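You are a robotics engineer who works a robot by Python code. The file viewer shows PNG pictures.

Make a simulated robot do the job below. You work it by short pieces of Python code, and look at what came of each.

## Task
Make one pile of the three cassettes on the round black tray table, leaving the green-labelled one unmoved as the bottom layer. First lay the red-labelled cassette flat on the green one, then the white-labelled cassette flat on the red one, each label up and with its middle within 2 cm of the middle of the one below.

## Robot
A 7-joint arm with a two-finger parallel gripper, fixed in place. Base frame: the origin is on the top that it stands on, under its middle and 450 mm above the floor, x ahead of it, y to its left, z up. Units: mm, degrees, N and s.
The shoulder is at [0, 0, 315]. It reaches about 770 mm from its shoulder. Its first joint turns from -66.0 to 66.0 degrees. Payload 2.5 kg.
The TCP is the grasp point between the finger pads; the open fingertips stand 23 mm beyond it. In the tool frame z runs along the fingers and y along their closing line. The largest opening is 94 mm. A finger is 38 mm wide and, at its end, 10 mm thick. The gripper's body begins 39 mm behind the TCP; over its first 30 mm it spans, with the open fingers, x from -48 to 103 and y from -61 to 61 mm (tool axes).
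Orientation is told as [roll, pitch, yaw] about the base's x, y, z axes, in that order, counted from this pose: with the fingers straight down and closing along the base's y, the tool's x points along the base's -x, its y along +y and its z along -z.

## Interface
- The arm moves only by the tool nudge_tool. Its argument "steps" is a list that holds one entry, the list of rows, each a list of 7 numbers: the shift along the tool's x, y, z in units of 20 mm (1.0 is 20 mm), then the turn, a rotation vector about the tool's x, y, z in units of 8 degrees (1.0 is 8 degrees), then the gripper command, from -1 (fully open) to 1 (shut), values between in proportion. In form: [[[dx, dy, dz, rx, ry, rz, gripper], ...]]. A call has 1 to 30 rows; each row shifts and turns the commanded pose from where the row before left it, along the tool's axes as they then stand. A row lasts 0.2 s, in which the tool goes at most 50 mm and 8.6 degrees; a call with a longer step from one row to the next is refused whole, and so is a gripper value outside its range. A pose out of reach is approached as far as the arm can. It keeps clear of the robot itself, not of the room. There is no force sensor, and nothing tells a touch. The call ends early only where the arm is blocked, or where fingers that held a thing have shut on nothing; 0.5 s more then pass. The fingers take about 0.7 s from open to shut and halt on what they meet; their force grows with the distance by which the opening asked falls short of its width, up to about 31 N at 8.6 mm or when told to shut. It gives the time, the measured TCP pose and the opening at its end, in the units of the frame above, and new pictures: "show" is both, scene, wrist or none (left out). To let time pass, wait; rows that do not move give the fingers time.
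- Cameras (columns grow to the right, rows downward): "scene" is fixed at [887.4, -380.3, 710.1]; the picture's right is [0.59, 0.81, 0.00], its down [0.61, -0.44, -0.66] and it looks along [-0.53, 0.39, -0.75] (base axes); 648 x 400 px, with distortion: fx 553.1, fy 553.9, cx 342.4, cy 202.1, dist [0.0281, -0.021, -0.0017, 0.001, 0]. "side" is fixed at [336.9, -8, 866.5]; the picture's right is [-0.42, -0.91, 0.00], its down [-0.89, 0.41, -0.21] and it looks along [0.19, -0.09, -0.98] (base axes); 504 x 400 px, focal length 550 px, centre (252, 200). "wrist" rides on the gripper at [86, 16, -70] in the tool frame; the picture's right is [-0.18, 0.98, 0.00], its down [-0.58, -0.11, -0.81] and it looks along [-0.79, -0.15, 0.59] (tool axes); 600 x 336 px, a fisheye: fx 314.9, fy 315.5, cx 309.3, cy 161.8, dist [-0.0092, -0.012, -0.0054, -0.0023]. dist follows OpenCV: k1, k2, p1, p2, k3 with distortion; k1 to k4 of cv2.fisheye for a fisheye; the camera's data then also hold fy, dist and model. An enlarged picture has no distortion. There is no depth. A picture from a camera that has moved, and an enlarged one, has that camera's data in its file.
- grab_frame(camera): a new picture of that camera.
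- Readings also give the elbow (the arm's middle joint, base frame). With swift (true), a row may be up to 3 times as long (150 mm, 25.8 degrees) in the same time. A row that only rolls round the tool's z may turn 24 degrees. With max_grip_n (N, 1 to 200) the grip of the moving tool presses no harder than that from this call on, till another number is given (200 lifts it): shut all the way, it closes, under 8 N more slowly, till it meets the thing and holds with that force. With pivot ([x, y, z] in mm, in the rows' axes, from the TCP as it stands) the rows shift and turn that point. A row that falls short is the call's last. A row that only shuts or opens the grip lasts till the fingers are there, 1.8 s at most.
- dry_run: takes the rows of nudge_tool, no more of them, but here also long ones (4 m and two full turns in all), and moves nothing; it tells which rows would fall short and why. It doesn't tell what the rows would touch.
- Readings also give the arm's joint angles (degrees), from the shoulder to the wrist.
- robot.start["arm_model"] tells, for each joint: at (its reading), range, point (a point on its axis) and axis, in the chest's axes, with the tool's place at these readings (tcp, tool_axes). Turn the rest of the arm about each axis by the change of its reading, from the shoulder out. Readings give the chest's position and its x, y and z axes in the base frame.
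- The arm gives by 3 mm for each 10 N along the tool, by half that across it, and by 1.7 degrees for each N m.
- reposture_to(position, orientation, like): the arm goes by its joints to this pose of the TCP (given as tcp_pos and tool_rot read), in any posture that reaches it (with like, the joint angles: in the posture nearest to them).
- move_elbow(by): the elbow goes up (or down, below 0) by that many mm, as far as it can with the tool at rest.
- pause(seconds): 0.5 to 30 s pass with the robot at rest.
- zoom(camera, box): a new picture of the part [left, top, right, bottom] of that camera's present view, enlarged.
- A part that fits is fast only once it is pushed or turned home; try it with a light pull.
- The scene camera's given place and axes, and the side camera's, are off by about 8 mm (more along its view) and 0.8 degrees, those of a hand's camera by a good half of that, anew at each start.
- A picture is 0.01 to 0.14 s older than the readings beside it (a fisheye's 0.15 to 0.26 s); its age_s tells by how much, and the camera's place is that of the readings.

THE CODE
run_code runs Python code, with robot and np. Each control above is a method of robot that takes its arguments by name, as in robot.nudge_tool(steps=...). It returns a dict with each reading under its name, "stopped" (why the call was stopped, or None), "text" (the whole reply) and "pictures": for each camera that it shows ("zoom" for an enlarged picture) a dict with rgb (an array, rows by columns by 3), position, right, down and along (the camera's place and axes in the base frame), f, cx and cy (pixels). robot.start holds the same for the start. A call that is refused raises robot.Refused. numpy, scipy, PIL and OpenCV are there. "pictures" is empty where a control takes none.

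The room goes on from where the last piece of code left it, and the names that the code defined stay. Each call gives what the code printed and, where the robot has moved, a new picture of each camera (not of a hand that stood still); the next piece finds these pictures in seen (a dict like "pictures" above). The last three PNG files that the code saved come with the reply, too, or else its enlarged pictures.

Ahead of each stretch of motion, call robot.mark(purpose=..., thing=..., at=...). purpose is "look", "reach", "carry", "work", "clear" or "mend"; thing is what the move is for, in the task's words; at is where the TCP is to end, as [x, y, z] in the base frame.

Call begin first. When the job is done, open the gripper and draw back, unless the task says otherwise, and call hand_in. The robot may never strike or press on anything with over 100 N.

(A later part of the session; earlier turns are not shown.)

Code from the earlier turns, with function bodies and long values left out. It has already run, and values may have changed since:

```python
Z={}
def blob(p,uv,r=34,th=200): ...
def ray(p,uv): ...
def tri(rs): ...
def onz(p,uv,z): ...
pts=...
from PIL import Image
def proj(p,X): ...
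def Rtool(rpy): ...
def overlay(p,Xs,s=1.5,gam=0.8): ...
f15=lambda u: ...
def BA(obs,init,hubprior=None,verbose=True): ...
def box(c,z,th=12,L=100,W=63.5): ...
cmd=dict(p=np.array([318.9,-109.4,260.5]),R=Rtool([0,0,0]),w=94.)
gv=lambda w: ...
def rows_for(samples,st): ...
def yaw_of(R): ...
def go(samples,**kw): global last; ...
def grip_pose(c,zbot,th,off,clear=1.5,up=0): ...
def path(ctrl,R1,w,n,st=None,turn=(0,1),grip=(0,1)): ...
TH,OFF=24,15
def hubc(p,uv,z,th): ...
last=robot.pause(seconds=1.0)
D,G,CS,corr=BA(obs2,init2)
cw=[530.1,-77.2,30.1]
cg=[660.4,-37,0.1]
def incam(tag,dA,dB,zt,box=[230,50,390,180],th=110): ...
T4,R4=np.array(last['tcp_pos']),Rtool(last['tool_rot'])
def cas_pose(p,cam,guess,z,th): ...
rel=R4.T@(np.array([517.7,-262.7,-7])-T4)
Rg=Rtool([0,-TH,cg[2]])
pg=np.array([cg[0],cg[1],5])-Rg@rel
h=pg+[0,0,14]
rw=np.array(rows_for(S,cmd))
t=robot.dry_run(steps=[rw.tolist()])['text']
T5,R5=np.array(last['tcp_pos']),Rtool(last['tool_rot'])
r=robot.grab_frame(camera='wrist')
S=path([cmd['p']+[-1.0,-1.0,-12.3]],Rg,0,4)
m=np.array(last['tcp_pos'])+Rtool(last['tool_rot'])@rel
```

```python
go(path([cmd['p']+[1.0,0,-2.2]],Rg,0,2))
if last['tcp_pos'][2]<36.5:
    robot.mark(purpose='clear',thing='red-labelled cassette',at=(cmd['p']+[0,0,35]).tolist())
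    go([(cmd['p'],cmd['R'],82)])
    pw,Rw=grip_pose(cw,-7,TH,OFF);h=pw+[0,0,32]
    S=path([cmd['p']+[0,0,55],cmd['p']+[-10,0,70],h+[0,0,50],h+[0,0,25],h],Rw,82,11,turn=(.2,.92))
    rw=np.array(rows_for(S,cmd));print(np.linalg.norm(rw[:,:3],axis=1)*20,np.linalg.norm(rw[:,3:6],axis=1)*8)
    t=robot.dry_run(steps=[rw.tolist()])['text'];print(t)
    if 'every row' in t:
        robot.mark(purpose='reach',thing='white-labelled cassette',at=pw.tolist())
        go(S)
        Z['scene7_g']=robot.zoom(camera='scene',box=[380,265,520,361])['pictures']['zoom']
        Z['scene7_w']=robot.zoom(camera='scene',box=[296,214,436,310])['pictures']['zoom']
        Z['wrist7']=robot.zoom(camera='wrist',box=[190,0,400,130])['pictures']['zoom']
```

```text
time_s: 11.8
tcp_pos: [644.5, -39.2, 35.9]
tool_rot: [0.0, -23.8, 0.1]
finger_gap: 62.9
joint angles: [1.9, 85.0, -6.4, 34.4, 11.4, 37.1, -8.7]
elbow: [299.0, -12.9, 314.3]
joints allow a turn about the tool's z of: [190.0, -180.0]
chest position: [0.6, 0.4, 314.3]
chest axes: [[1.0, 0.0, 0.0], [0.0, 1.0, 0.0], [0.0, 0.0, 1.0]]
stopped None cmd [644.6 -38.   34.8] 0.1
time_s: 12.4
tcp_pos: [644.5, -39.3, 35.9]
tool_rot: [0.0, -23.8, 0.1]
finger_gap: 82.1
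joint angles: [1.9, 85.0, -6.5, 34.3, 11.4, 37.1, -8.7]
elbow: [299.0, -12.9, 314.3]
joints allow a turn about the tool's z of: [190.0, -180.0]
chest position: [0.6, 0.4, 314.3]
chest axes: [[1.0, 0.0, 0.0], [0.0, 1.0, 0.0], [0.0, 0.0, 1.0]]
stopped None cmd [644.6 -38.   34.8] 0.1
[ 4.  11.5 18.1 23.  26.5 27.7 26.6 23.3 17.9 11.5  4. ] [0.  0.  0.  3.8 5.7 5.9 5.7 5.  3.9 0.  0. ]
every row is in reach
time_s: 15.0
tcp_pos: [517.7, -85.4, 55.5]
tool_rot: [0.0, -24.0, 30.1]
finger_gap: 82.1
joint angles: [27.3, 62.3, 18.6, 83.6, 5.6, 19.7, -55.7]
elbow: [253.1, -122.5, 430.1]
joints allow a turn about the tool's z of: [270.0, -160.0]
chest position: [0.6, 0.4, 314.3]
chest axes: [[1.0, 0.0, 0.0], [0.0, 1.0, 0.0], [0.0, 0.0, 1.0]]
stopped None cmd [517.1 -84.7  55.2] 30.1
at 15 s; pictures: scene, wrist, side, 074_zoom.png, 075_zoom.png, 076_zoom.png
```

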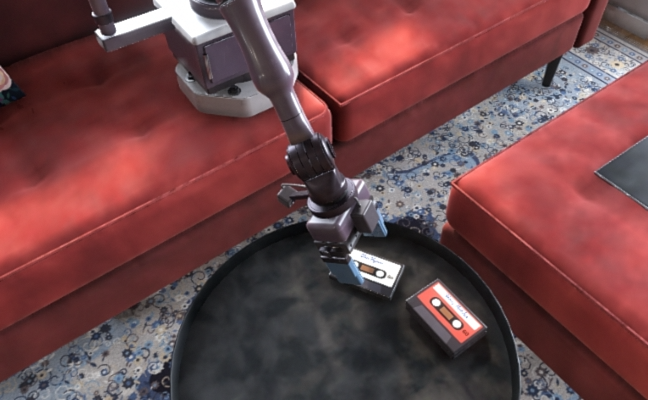

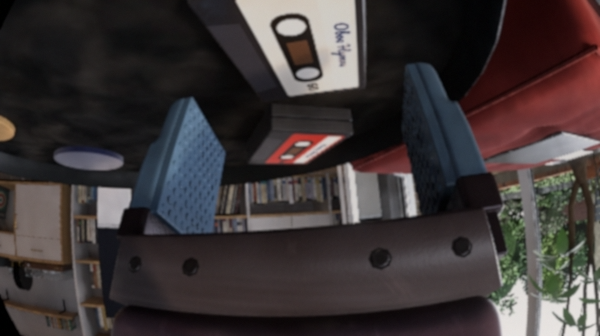

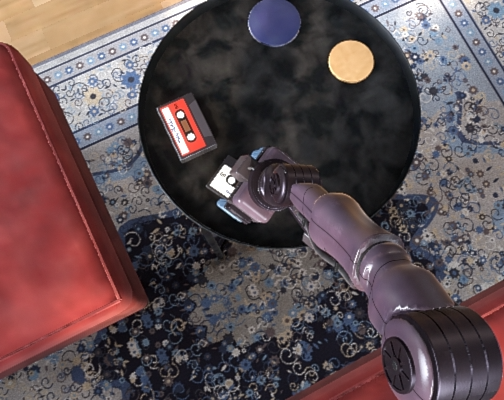

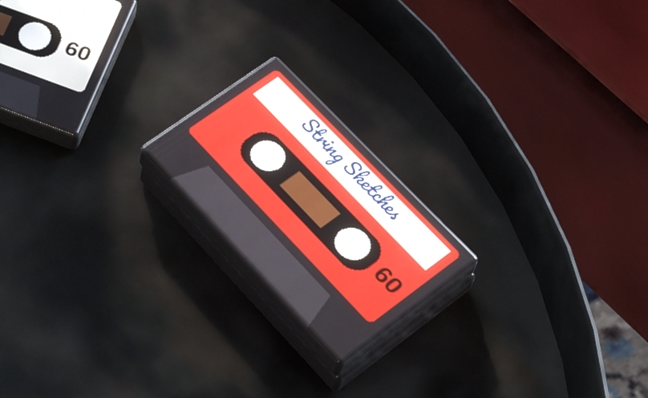

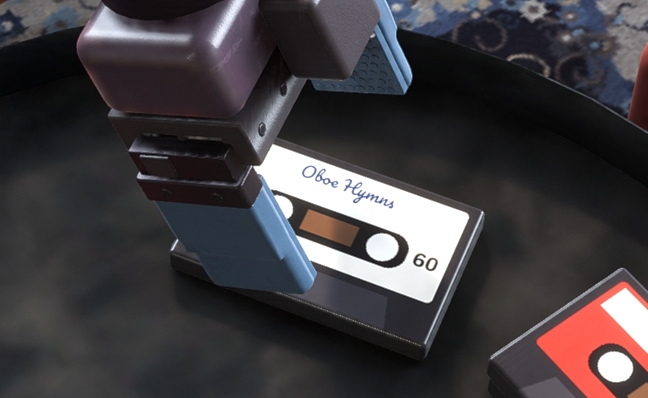

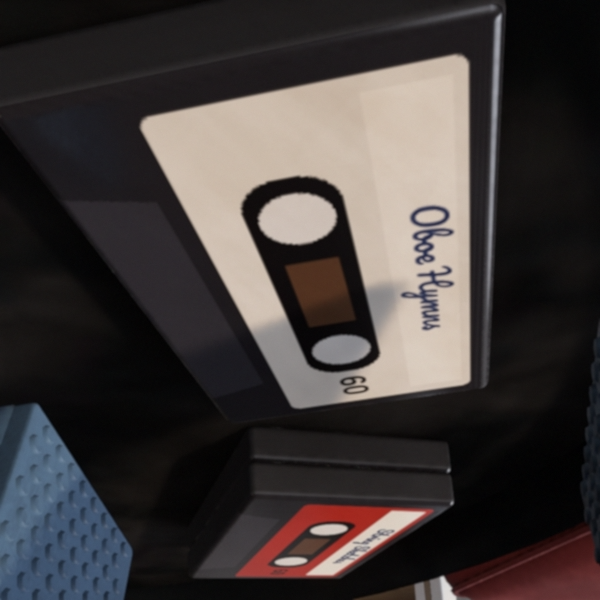

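```python
cr2,_=cas_pose(Z['scene7_g'],'scene',cg,17,150)
a,_=cas_pose(Z['wrist7'],'wrist',cw,5.5,100)
q=corr(Z['scene7_w'],D['scene']);b1=onz(q,hubc(q,(382,247),5,150),5);b0=onz(corr(Z['scene_w'],D['scene']),pts['scene_w']['B'],5);print(b0,b1)
if np.linalg.norm(b1-b0)<1.5:
    S=path([pw+[0,0.3,0.3]],Rw,82,5)
    t=robot.dry_run(steps=[rows_for(S,cmd)])['text'];print(t)
    if 'every row' in t:
        go(S)
        Z['scene8_w']=robot.zoom(camera='scene',box=[296,214,436,310])['pictures']['zoom']
```

```text
hub dia [11.7 11.9]
  hub dia [11.7 11.9]
scene centre [659.7 -38.2  17. ] yaw 0.0 hub 41.71
  hub dia [11.2 11.6]
  hub dia [10.8 11.3]
wrist centre [526.5 -78.3   5.5] yaw 30.1 hub 40.17
  hub dia [11.5 11.8]
[547.5 -65.8   5. ] [547.5 -65.8   5. ]
every row is in reach
time_s: 16.2
tcp_pos: [517.5, -83.7, 23.7]
tool_rot: [0.0, -24.0, 30.1]
finger_gap: 82.1
joint angles: [27.0, 67.4, 18.6, 80.9, 5.0, 17.5, -56.5]
elbow: [262.9, -123.0, 404.9]
joints allow a turn about the tool's z of: [270.0, -160.0]
chest position: [0.6, 0.4, 314.3]
chest axes: [[1.0, 0.0, 0.0], [0.0, 1.0, 0.0], [0.0, 0.0, 1.0]]
stopped None cmd [517.1 -84.4  23.5] 30.1
at 16 s; pictures: scene, wrist, side, 080_zoom.png
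```

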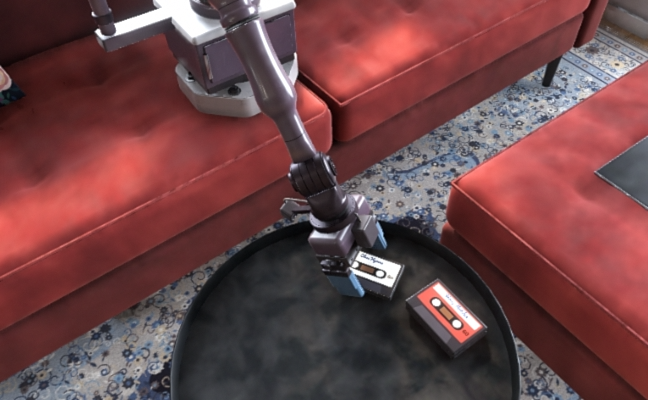

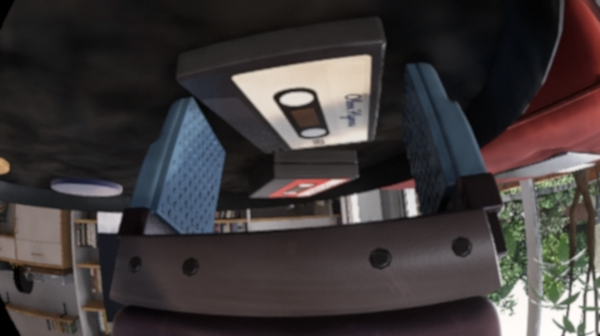

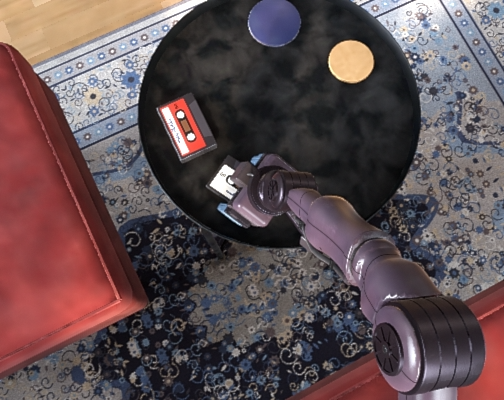

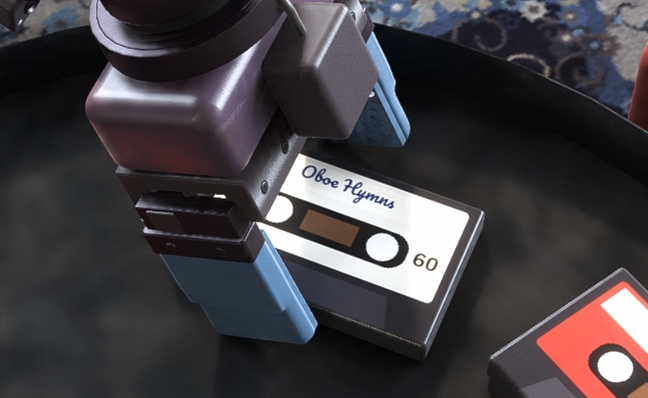

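```python
go([(cmd['p'],cmd['R'],0)])
Z['wrist9']=robot.zoom(camera='wrist',box=[150,20,470,220])['pictures']['zoom']
T9,R9=np.array(last['tcp_pos']),Rtool(last['tool_rot'])
rel=R9.T@(np.array([cw[0],cw[1],-7])-T9);rel[1]=0
pg=np.array([660,-37.6,17])-Rg@rel;print(pg)
h=pg+[0,0,14]
S=path([cmd['p']+[0,0,65],cmd['p']+[0,0,90],h+[-10,-4,40],h+[0,0,28],h],Rg,0,12,turn=(.25,.88))
print(np.array([s[0]+s[1]@rel for s in S]))
rw=np.array(rows_for(S,cmd));print(np.linalg.norm(rw[:,3:6],axis=1)*8)
t=robot.dry_run(steps=[rw.tolist()])['text'];print(t)
if 'every row' in t and 58<last['finger_gap']<66:
    robot.mark(purpose='carry',thing='white-labelled cassette',at=pg.tolist())
    go(S)
    Z['wrist10']=robot.zoom(camera='wrist',box=[150,20,470,220])['pictures']['zoom']
    Z['scene10']=robot.zoom(camera='scene',box=[380,265,520,361])['pictures']['zoom']
    m=np.array(last['tcp_pos'])+Rtool(last['tool_rot'])@rel;print(m)
```

```text
time_s: 17.3
tcp_pos: [517.6, -83.6, 23.7]
tool_rot: [0.0, -24.0, 30.1]
finger_gap: 63.0
joint angles: [27.0, 67.4, 18.6, 80.9, 5.0, 17.5, -56.5]
elbow: [262.9, -123.0, 404.9]
joints allow a turn about the tool's z of: [270.0, -160.0]
chest position: [0.6, 0.4, 314.3]
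chest axes: [[1.0, 0.0, 0.0], [0.0, 1.0, 0.0], [0.0, 0.0, 1.0]]
stopped None cmd [517.1 -84.4  23.5] 30.1
[646.  -37.6  47.7]
[[529.3 -77.4  -3.6]
 [529.4 -77.4   6.7]
 [530.5 -76.9  23. ]
 [536.7 -74.7  43.2]
 [554.7 -69.7  59.3]
 [579.4 -62.4  66.2]
 [604.8 -54.8  66.8]
 [628.2 -47.7  63.2]
 [647.  -42.1  55.9]
 [657.8 -38.4  44.5]
 [659.9 -37.6  34.5]
 [660.  -37.6  31. ]]
[0.  0.  0.  0.  5.7 6.2 6.2 5.7 4.9 1.3 0.  0. ]
every row is in reach
time_s: 20.1
tcp_pos: [645.3, -38.3, 63.2]
tool_rot: [0.2, -24.3, 0.3]
finger_gap: 63.0
joint angles: [2.2, 80.7, -5.4, 37.8, 10.5, 37.8, -9.2]
elbow: [297.4, -13.9, 338.2]
joints allow a turn about the tool's z of: [190.0, -180.0]
chest position: [0.6, 0.4, 314.3]
chest axes: [[1.0, 0.0, 0.0], [0.0, 1.0, 0.0], [0.0, 0.0, 1.0]]
stopped None cmd [646.  -37.6  61.7] 0.1
[659.5 -38.1  32.6]
at 20 s; pictures: scene, wrist, side, 083_zoom.png, 086_zoom.png, 087_zoom.png
```

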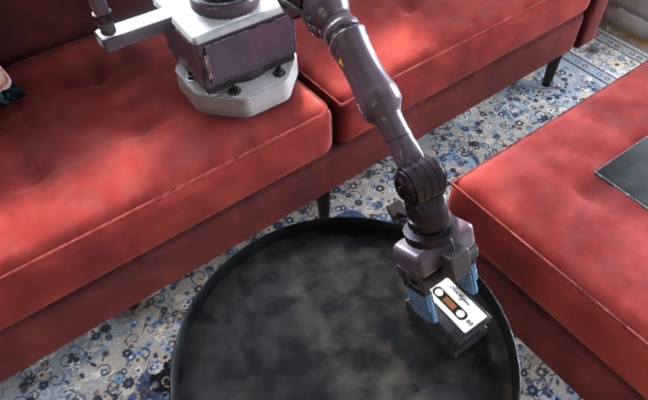

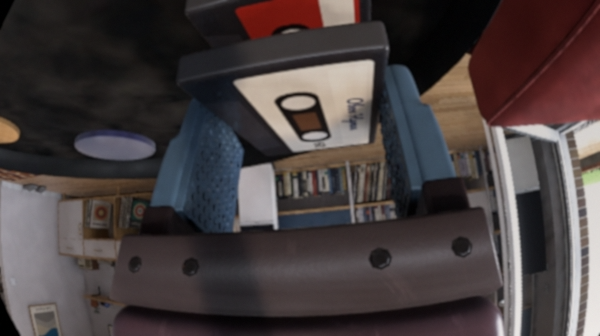

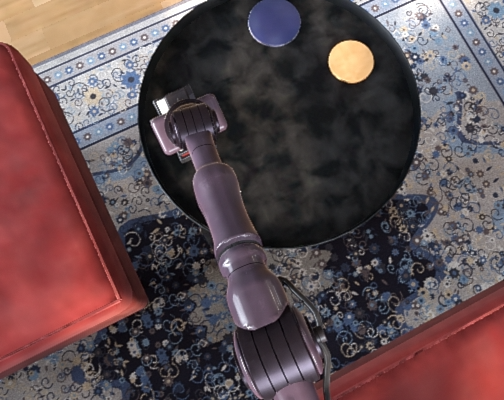

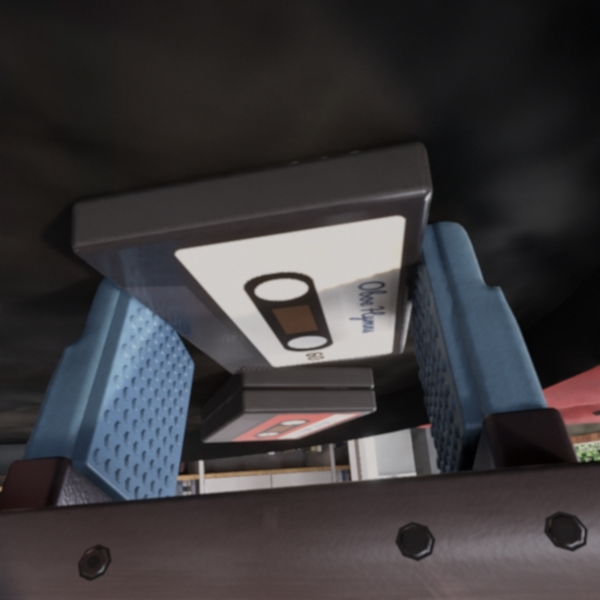

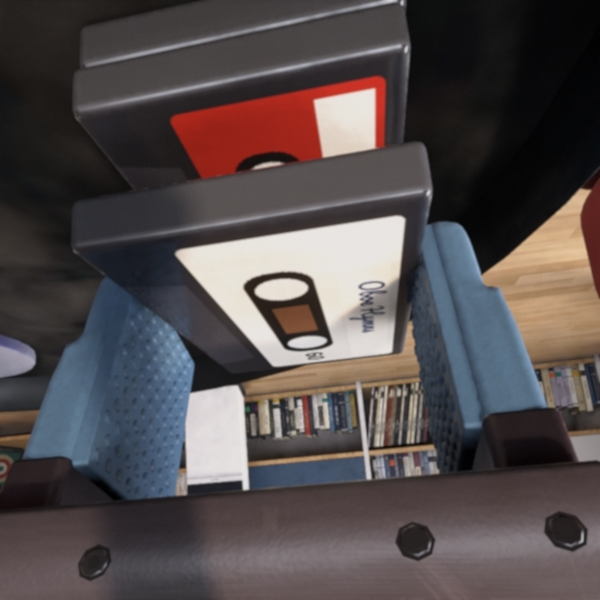

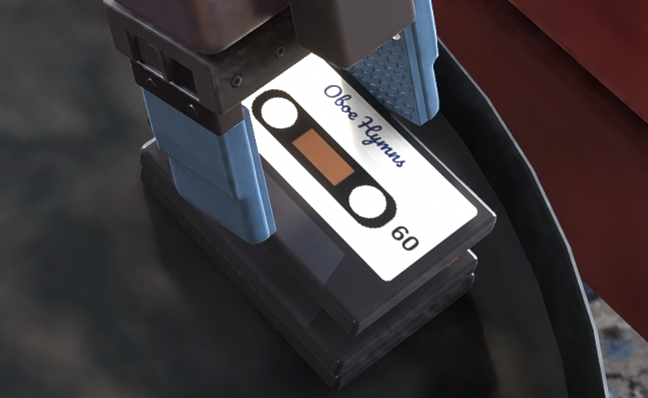

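```python
_=cas_pose(Z['scene10'],'scene',[m[0],m[1],0],m[2]+12,150)
go(path([pg+[0.5,0,-0.7]],Rg,0,5))
Z['wrist11']=robot.zoom(camera='wrist',box=[150,0,470,200])['pictures']['zoom']
Z['scene11']=robot.zoom(camera='scene',box=[380,265,520,361])['pictures']['zoom']
m=np.array(last['tcp_pos'])+Rtool(last['tool_rot'])@rel;print(m)
_=cas_pose(Z['scene11'],'scene',[m[0],m[1],0],29,150)
```

```text
hub dia [11.6 11.9]
  hub dia [11.6 11.9]
scene centre [659.9 -37.6  44.6] yaw 0.5 hub 41.71
time_s: 21.5
tcp_pos: [645.2, -37.3, 46.4]
tool_rot: [0.2, -24.2, 0.3]
finger_gap: 63.0
joint angles: [2.2, 83.6, -5.4, 35.0, 10.5, 37.6, -9.0]
elbow: [302.3, -14.1, 318.6]
joints allow a turn about the tool's z of: [190.0, -180.0]
chest position: [0.6, 0.4, 314.3]
chest axes: [[1.0, 0.0, 0.0], [0.0, 1.0, 0.0], [0.0, 0.0, 1.0]]
stopped None cmd [646.5 -37.6  47. ] 0.1
[659.3 -37.1  15.7]
  hub dia [11.5 11.8]
  hub dia [11.5 11.8]
scene centre [660.5 -37.3  29. ] yaw 0.5 hub 41.68
at 21 s; pictures: scene, wrist, side, 090_zoom.png, 091_zoom.png
```

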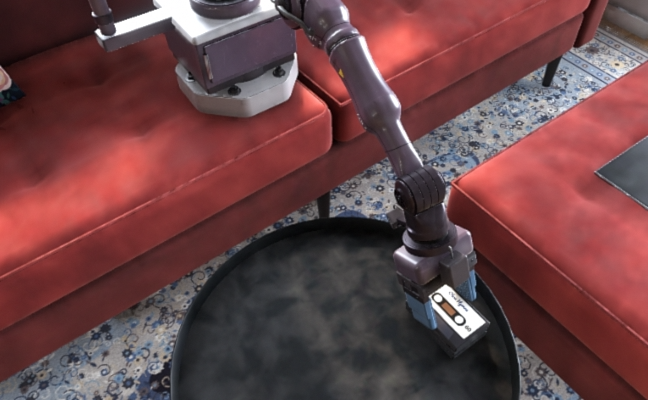

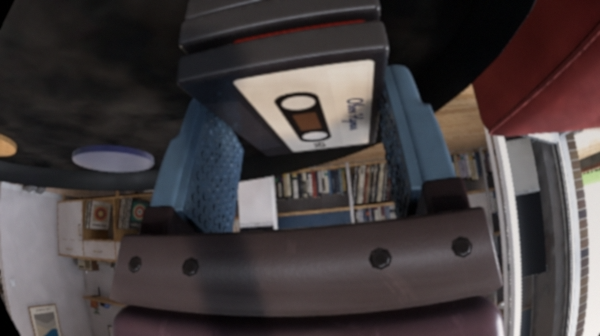

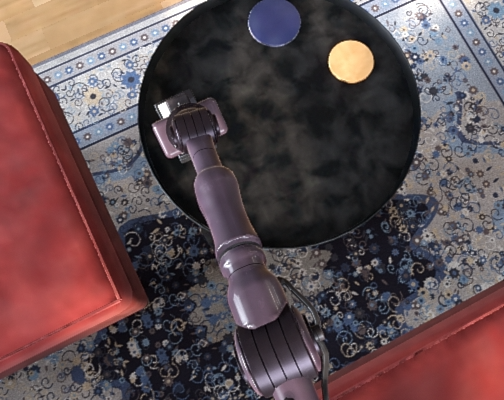

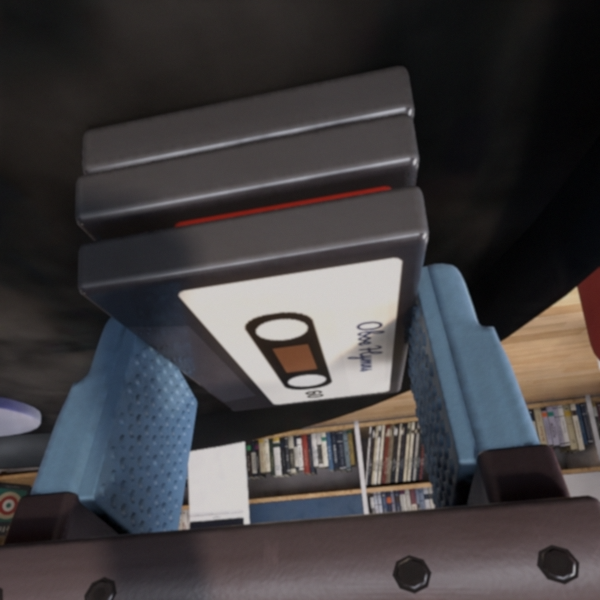

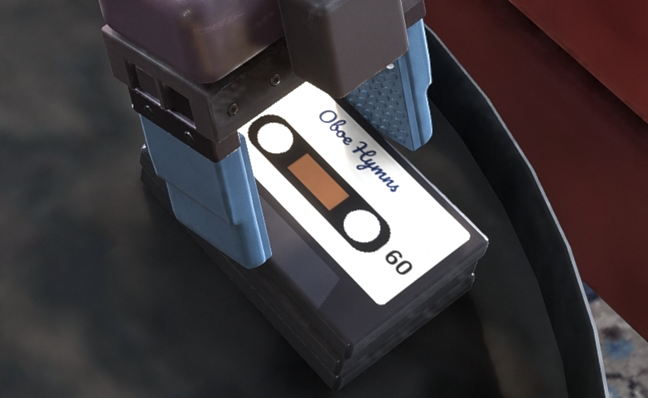

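```python
end=np.array([560,-70,170.])
st=dict(cmd,w=82)
S=path([cmd['p']+[0,0,55],cmd['p']+[-10,0,90],end],Rg,94,9,st=st,grip=(.25,.6))
t=robot.dry_run(steps=[rows_for(S,cmd)])['text'];print(t)
if 'every row' in t:
    robot.mark(purpose='clear',thing='white-labelled cassette',at=end.tolist())
    go([(cmd['p'],cmd['R'],82)])
    go(S)
    Z['scene12']=robot.zoom(camera='scene',box=[380,265,520,361])['pictures']['zoom']
    Z['side12']=robot.zoom(camera='side',box=[137,82,237,167])['pictures']['zoom']
    _=cas_pose(Z['scene12'],'scene',[660,-37.5,0],29,150)
    Image.fromarray(overlay(corr(Z['scene12'],D['scene']),box(cg,5,L=99.3,W=63.2),1.5,.55)).save('a.png')
    Image.fromarray(overlay(Z['side12'],[],1.5,.7)).save('b.png')
```

```text
every row is in reach
time_s: 22.0
tcp_pos: [645.2, -37.1, 46.4]
tool_rot: [0.3, -24.1, -0.2]
finger_gap: 81.8
joint angles: [2.1, 83.6, -5.7, 35.1, 10.5, 37.6, -8.3]
elbow: [302.3, -14.1, 318.6]
joints allow a turn about the tool's z of: [190.0, -180.0]
chest position: [0.6, 0.4, 314.3]
chest axes: [[1.0, 0.0, 0.0], [0.0, 1.0, 0.0], [0.0, 0.0, 1.0]]
stopped None cmd [646.5 -37.6  47. ] 0.1
time_s: 24.2
tcp_pos: [561.1, -70.9, 170.0]
tool_rot: [0.0, -24.1, 0.0]
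finger_gap: 93.8
joint angles: [5.5, 48.9, -4.3, 79.7, 13.4, 28.2, -18.1]
elbow: [244.3, -25.3, 491.8]
joints allow a turn about the tool's z of: [220.0, -200.0]
chest position: [0.6, 0.4, 314.3]
chest axes: [[1.0, 0.0, 0.0], [0.0, 1.0, 0.0], [0.0, 0.0, 1.0]]
stopped None cmd [560. -70. 170.] 0.1
  hub dia [11.7 11.9]
  hub dia [11.7 11.9]
scene centre [660.9 -38.   29. ] yaw 0.3 hub 41.66
at 24 s; pictures: scene, wrist, side, a.png, b.png
```

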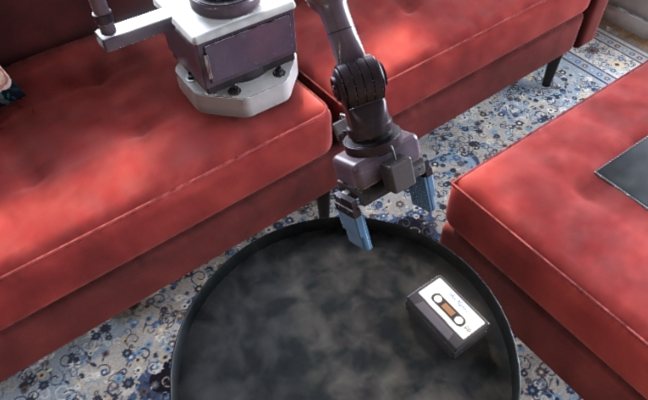

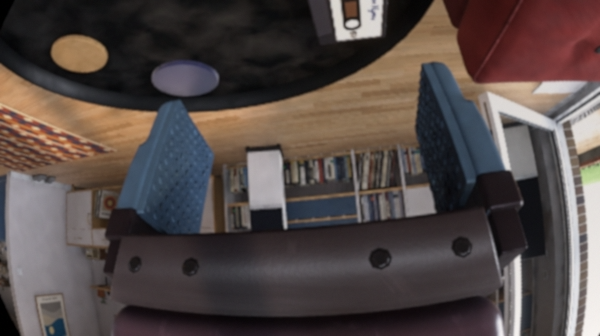

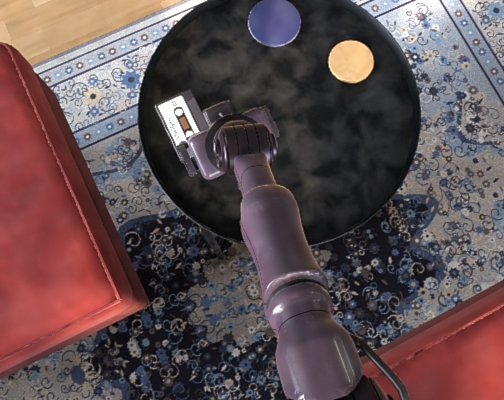

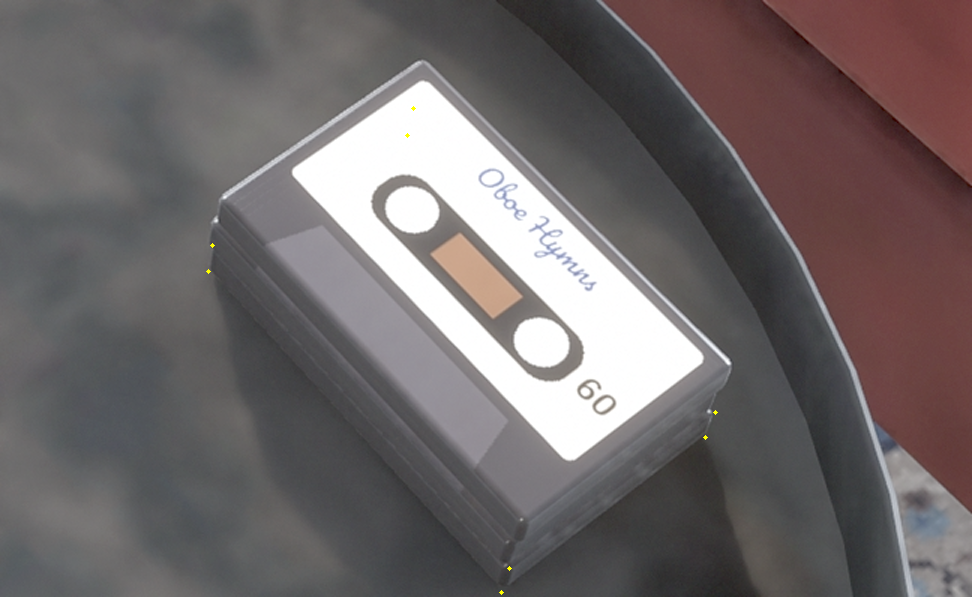

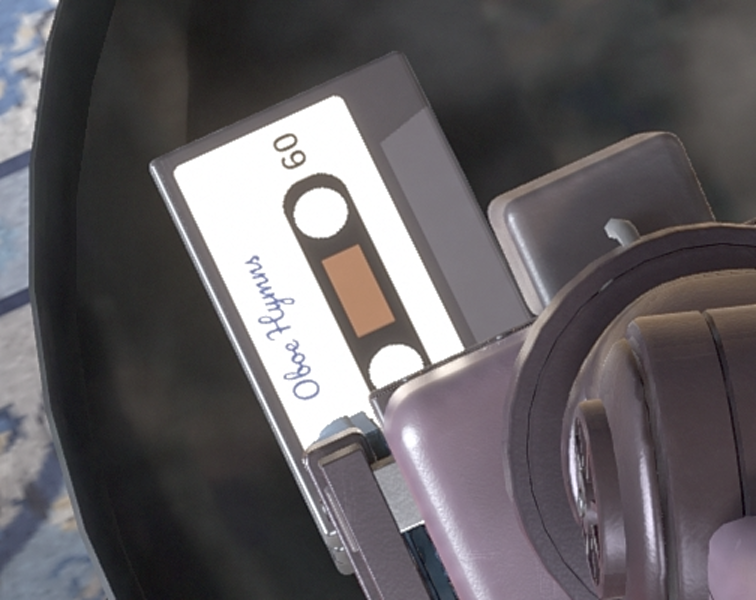

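Request:
hand_in()

```text
Handed in.
```

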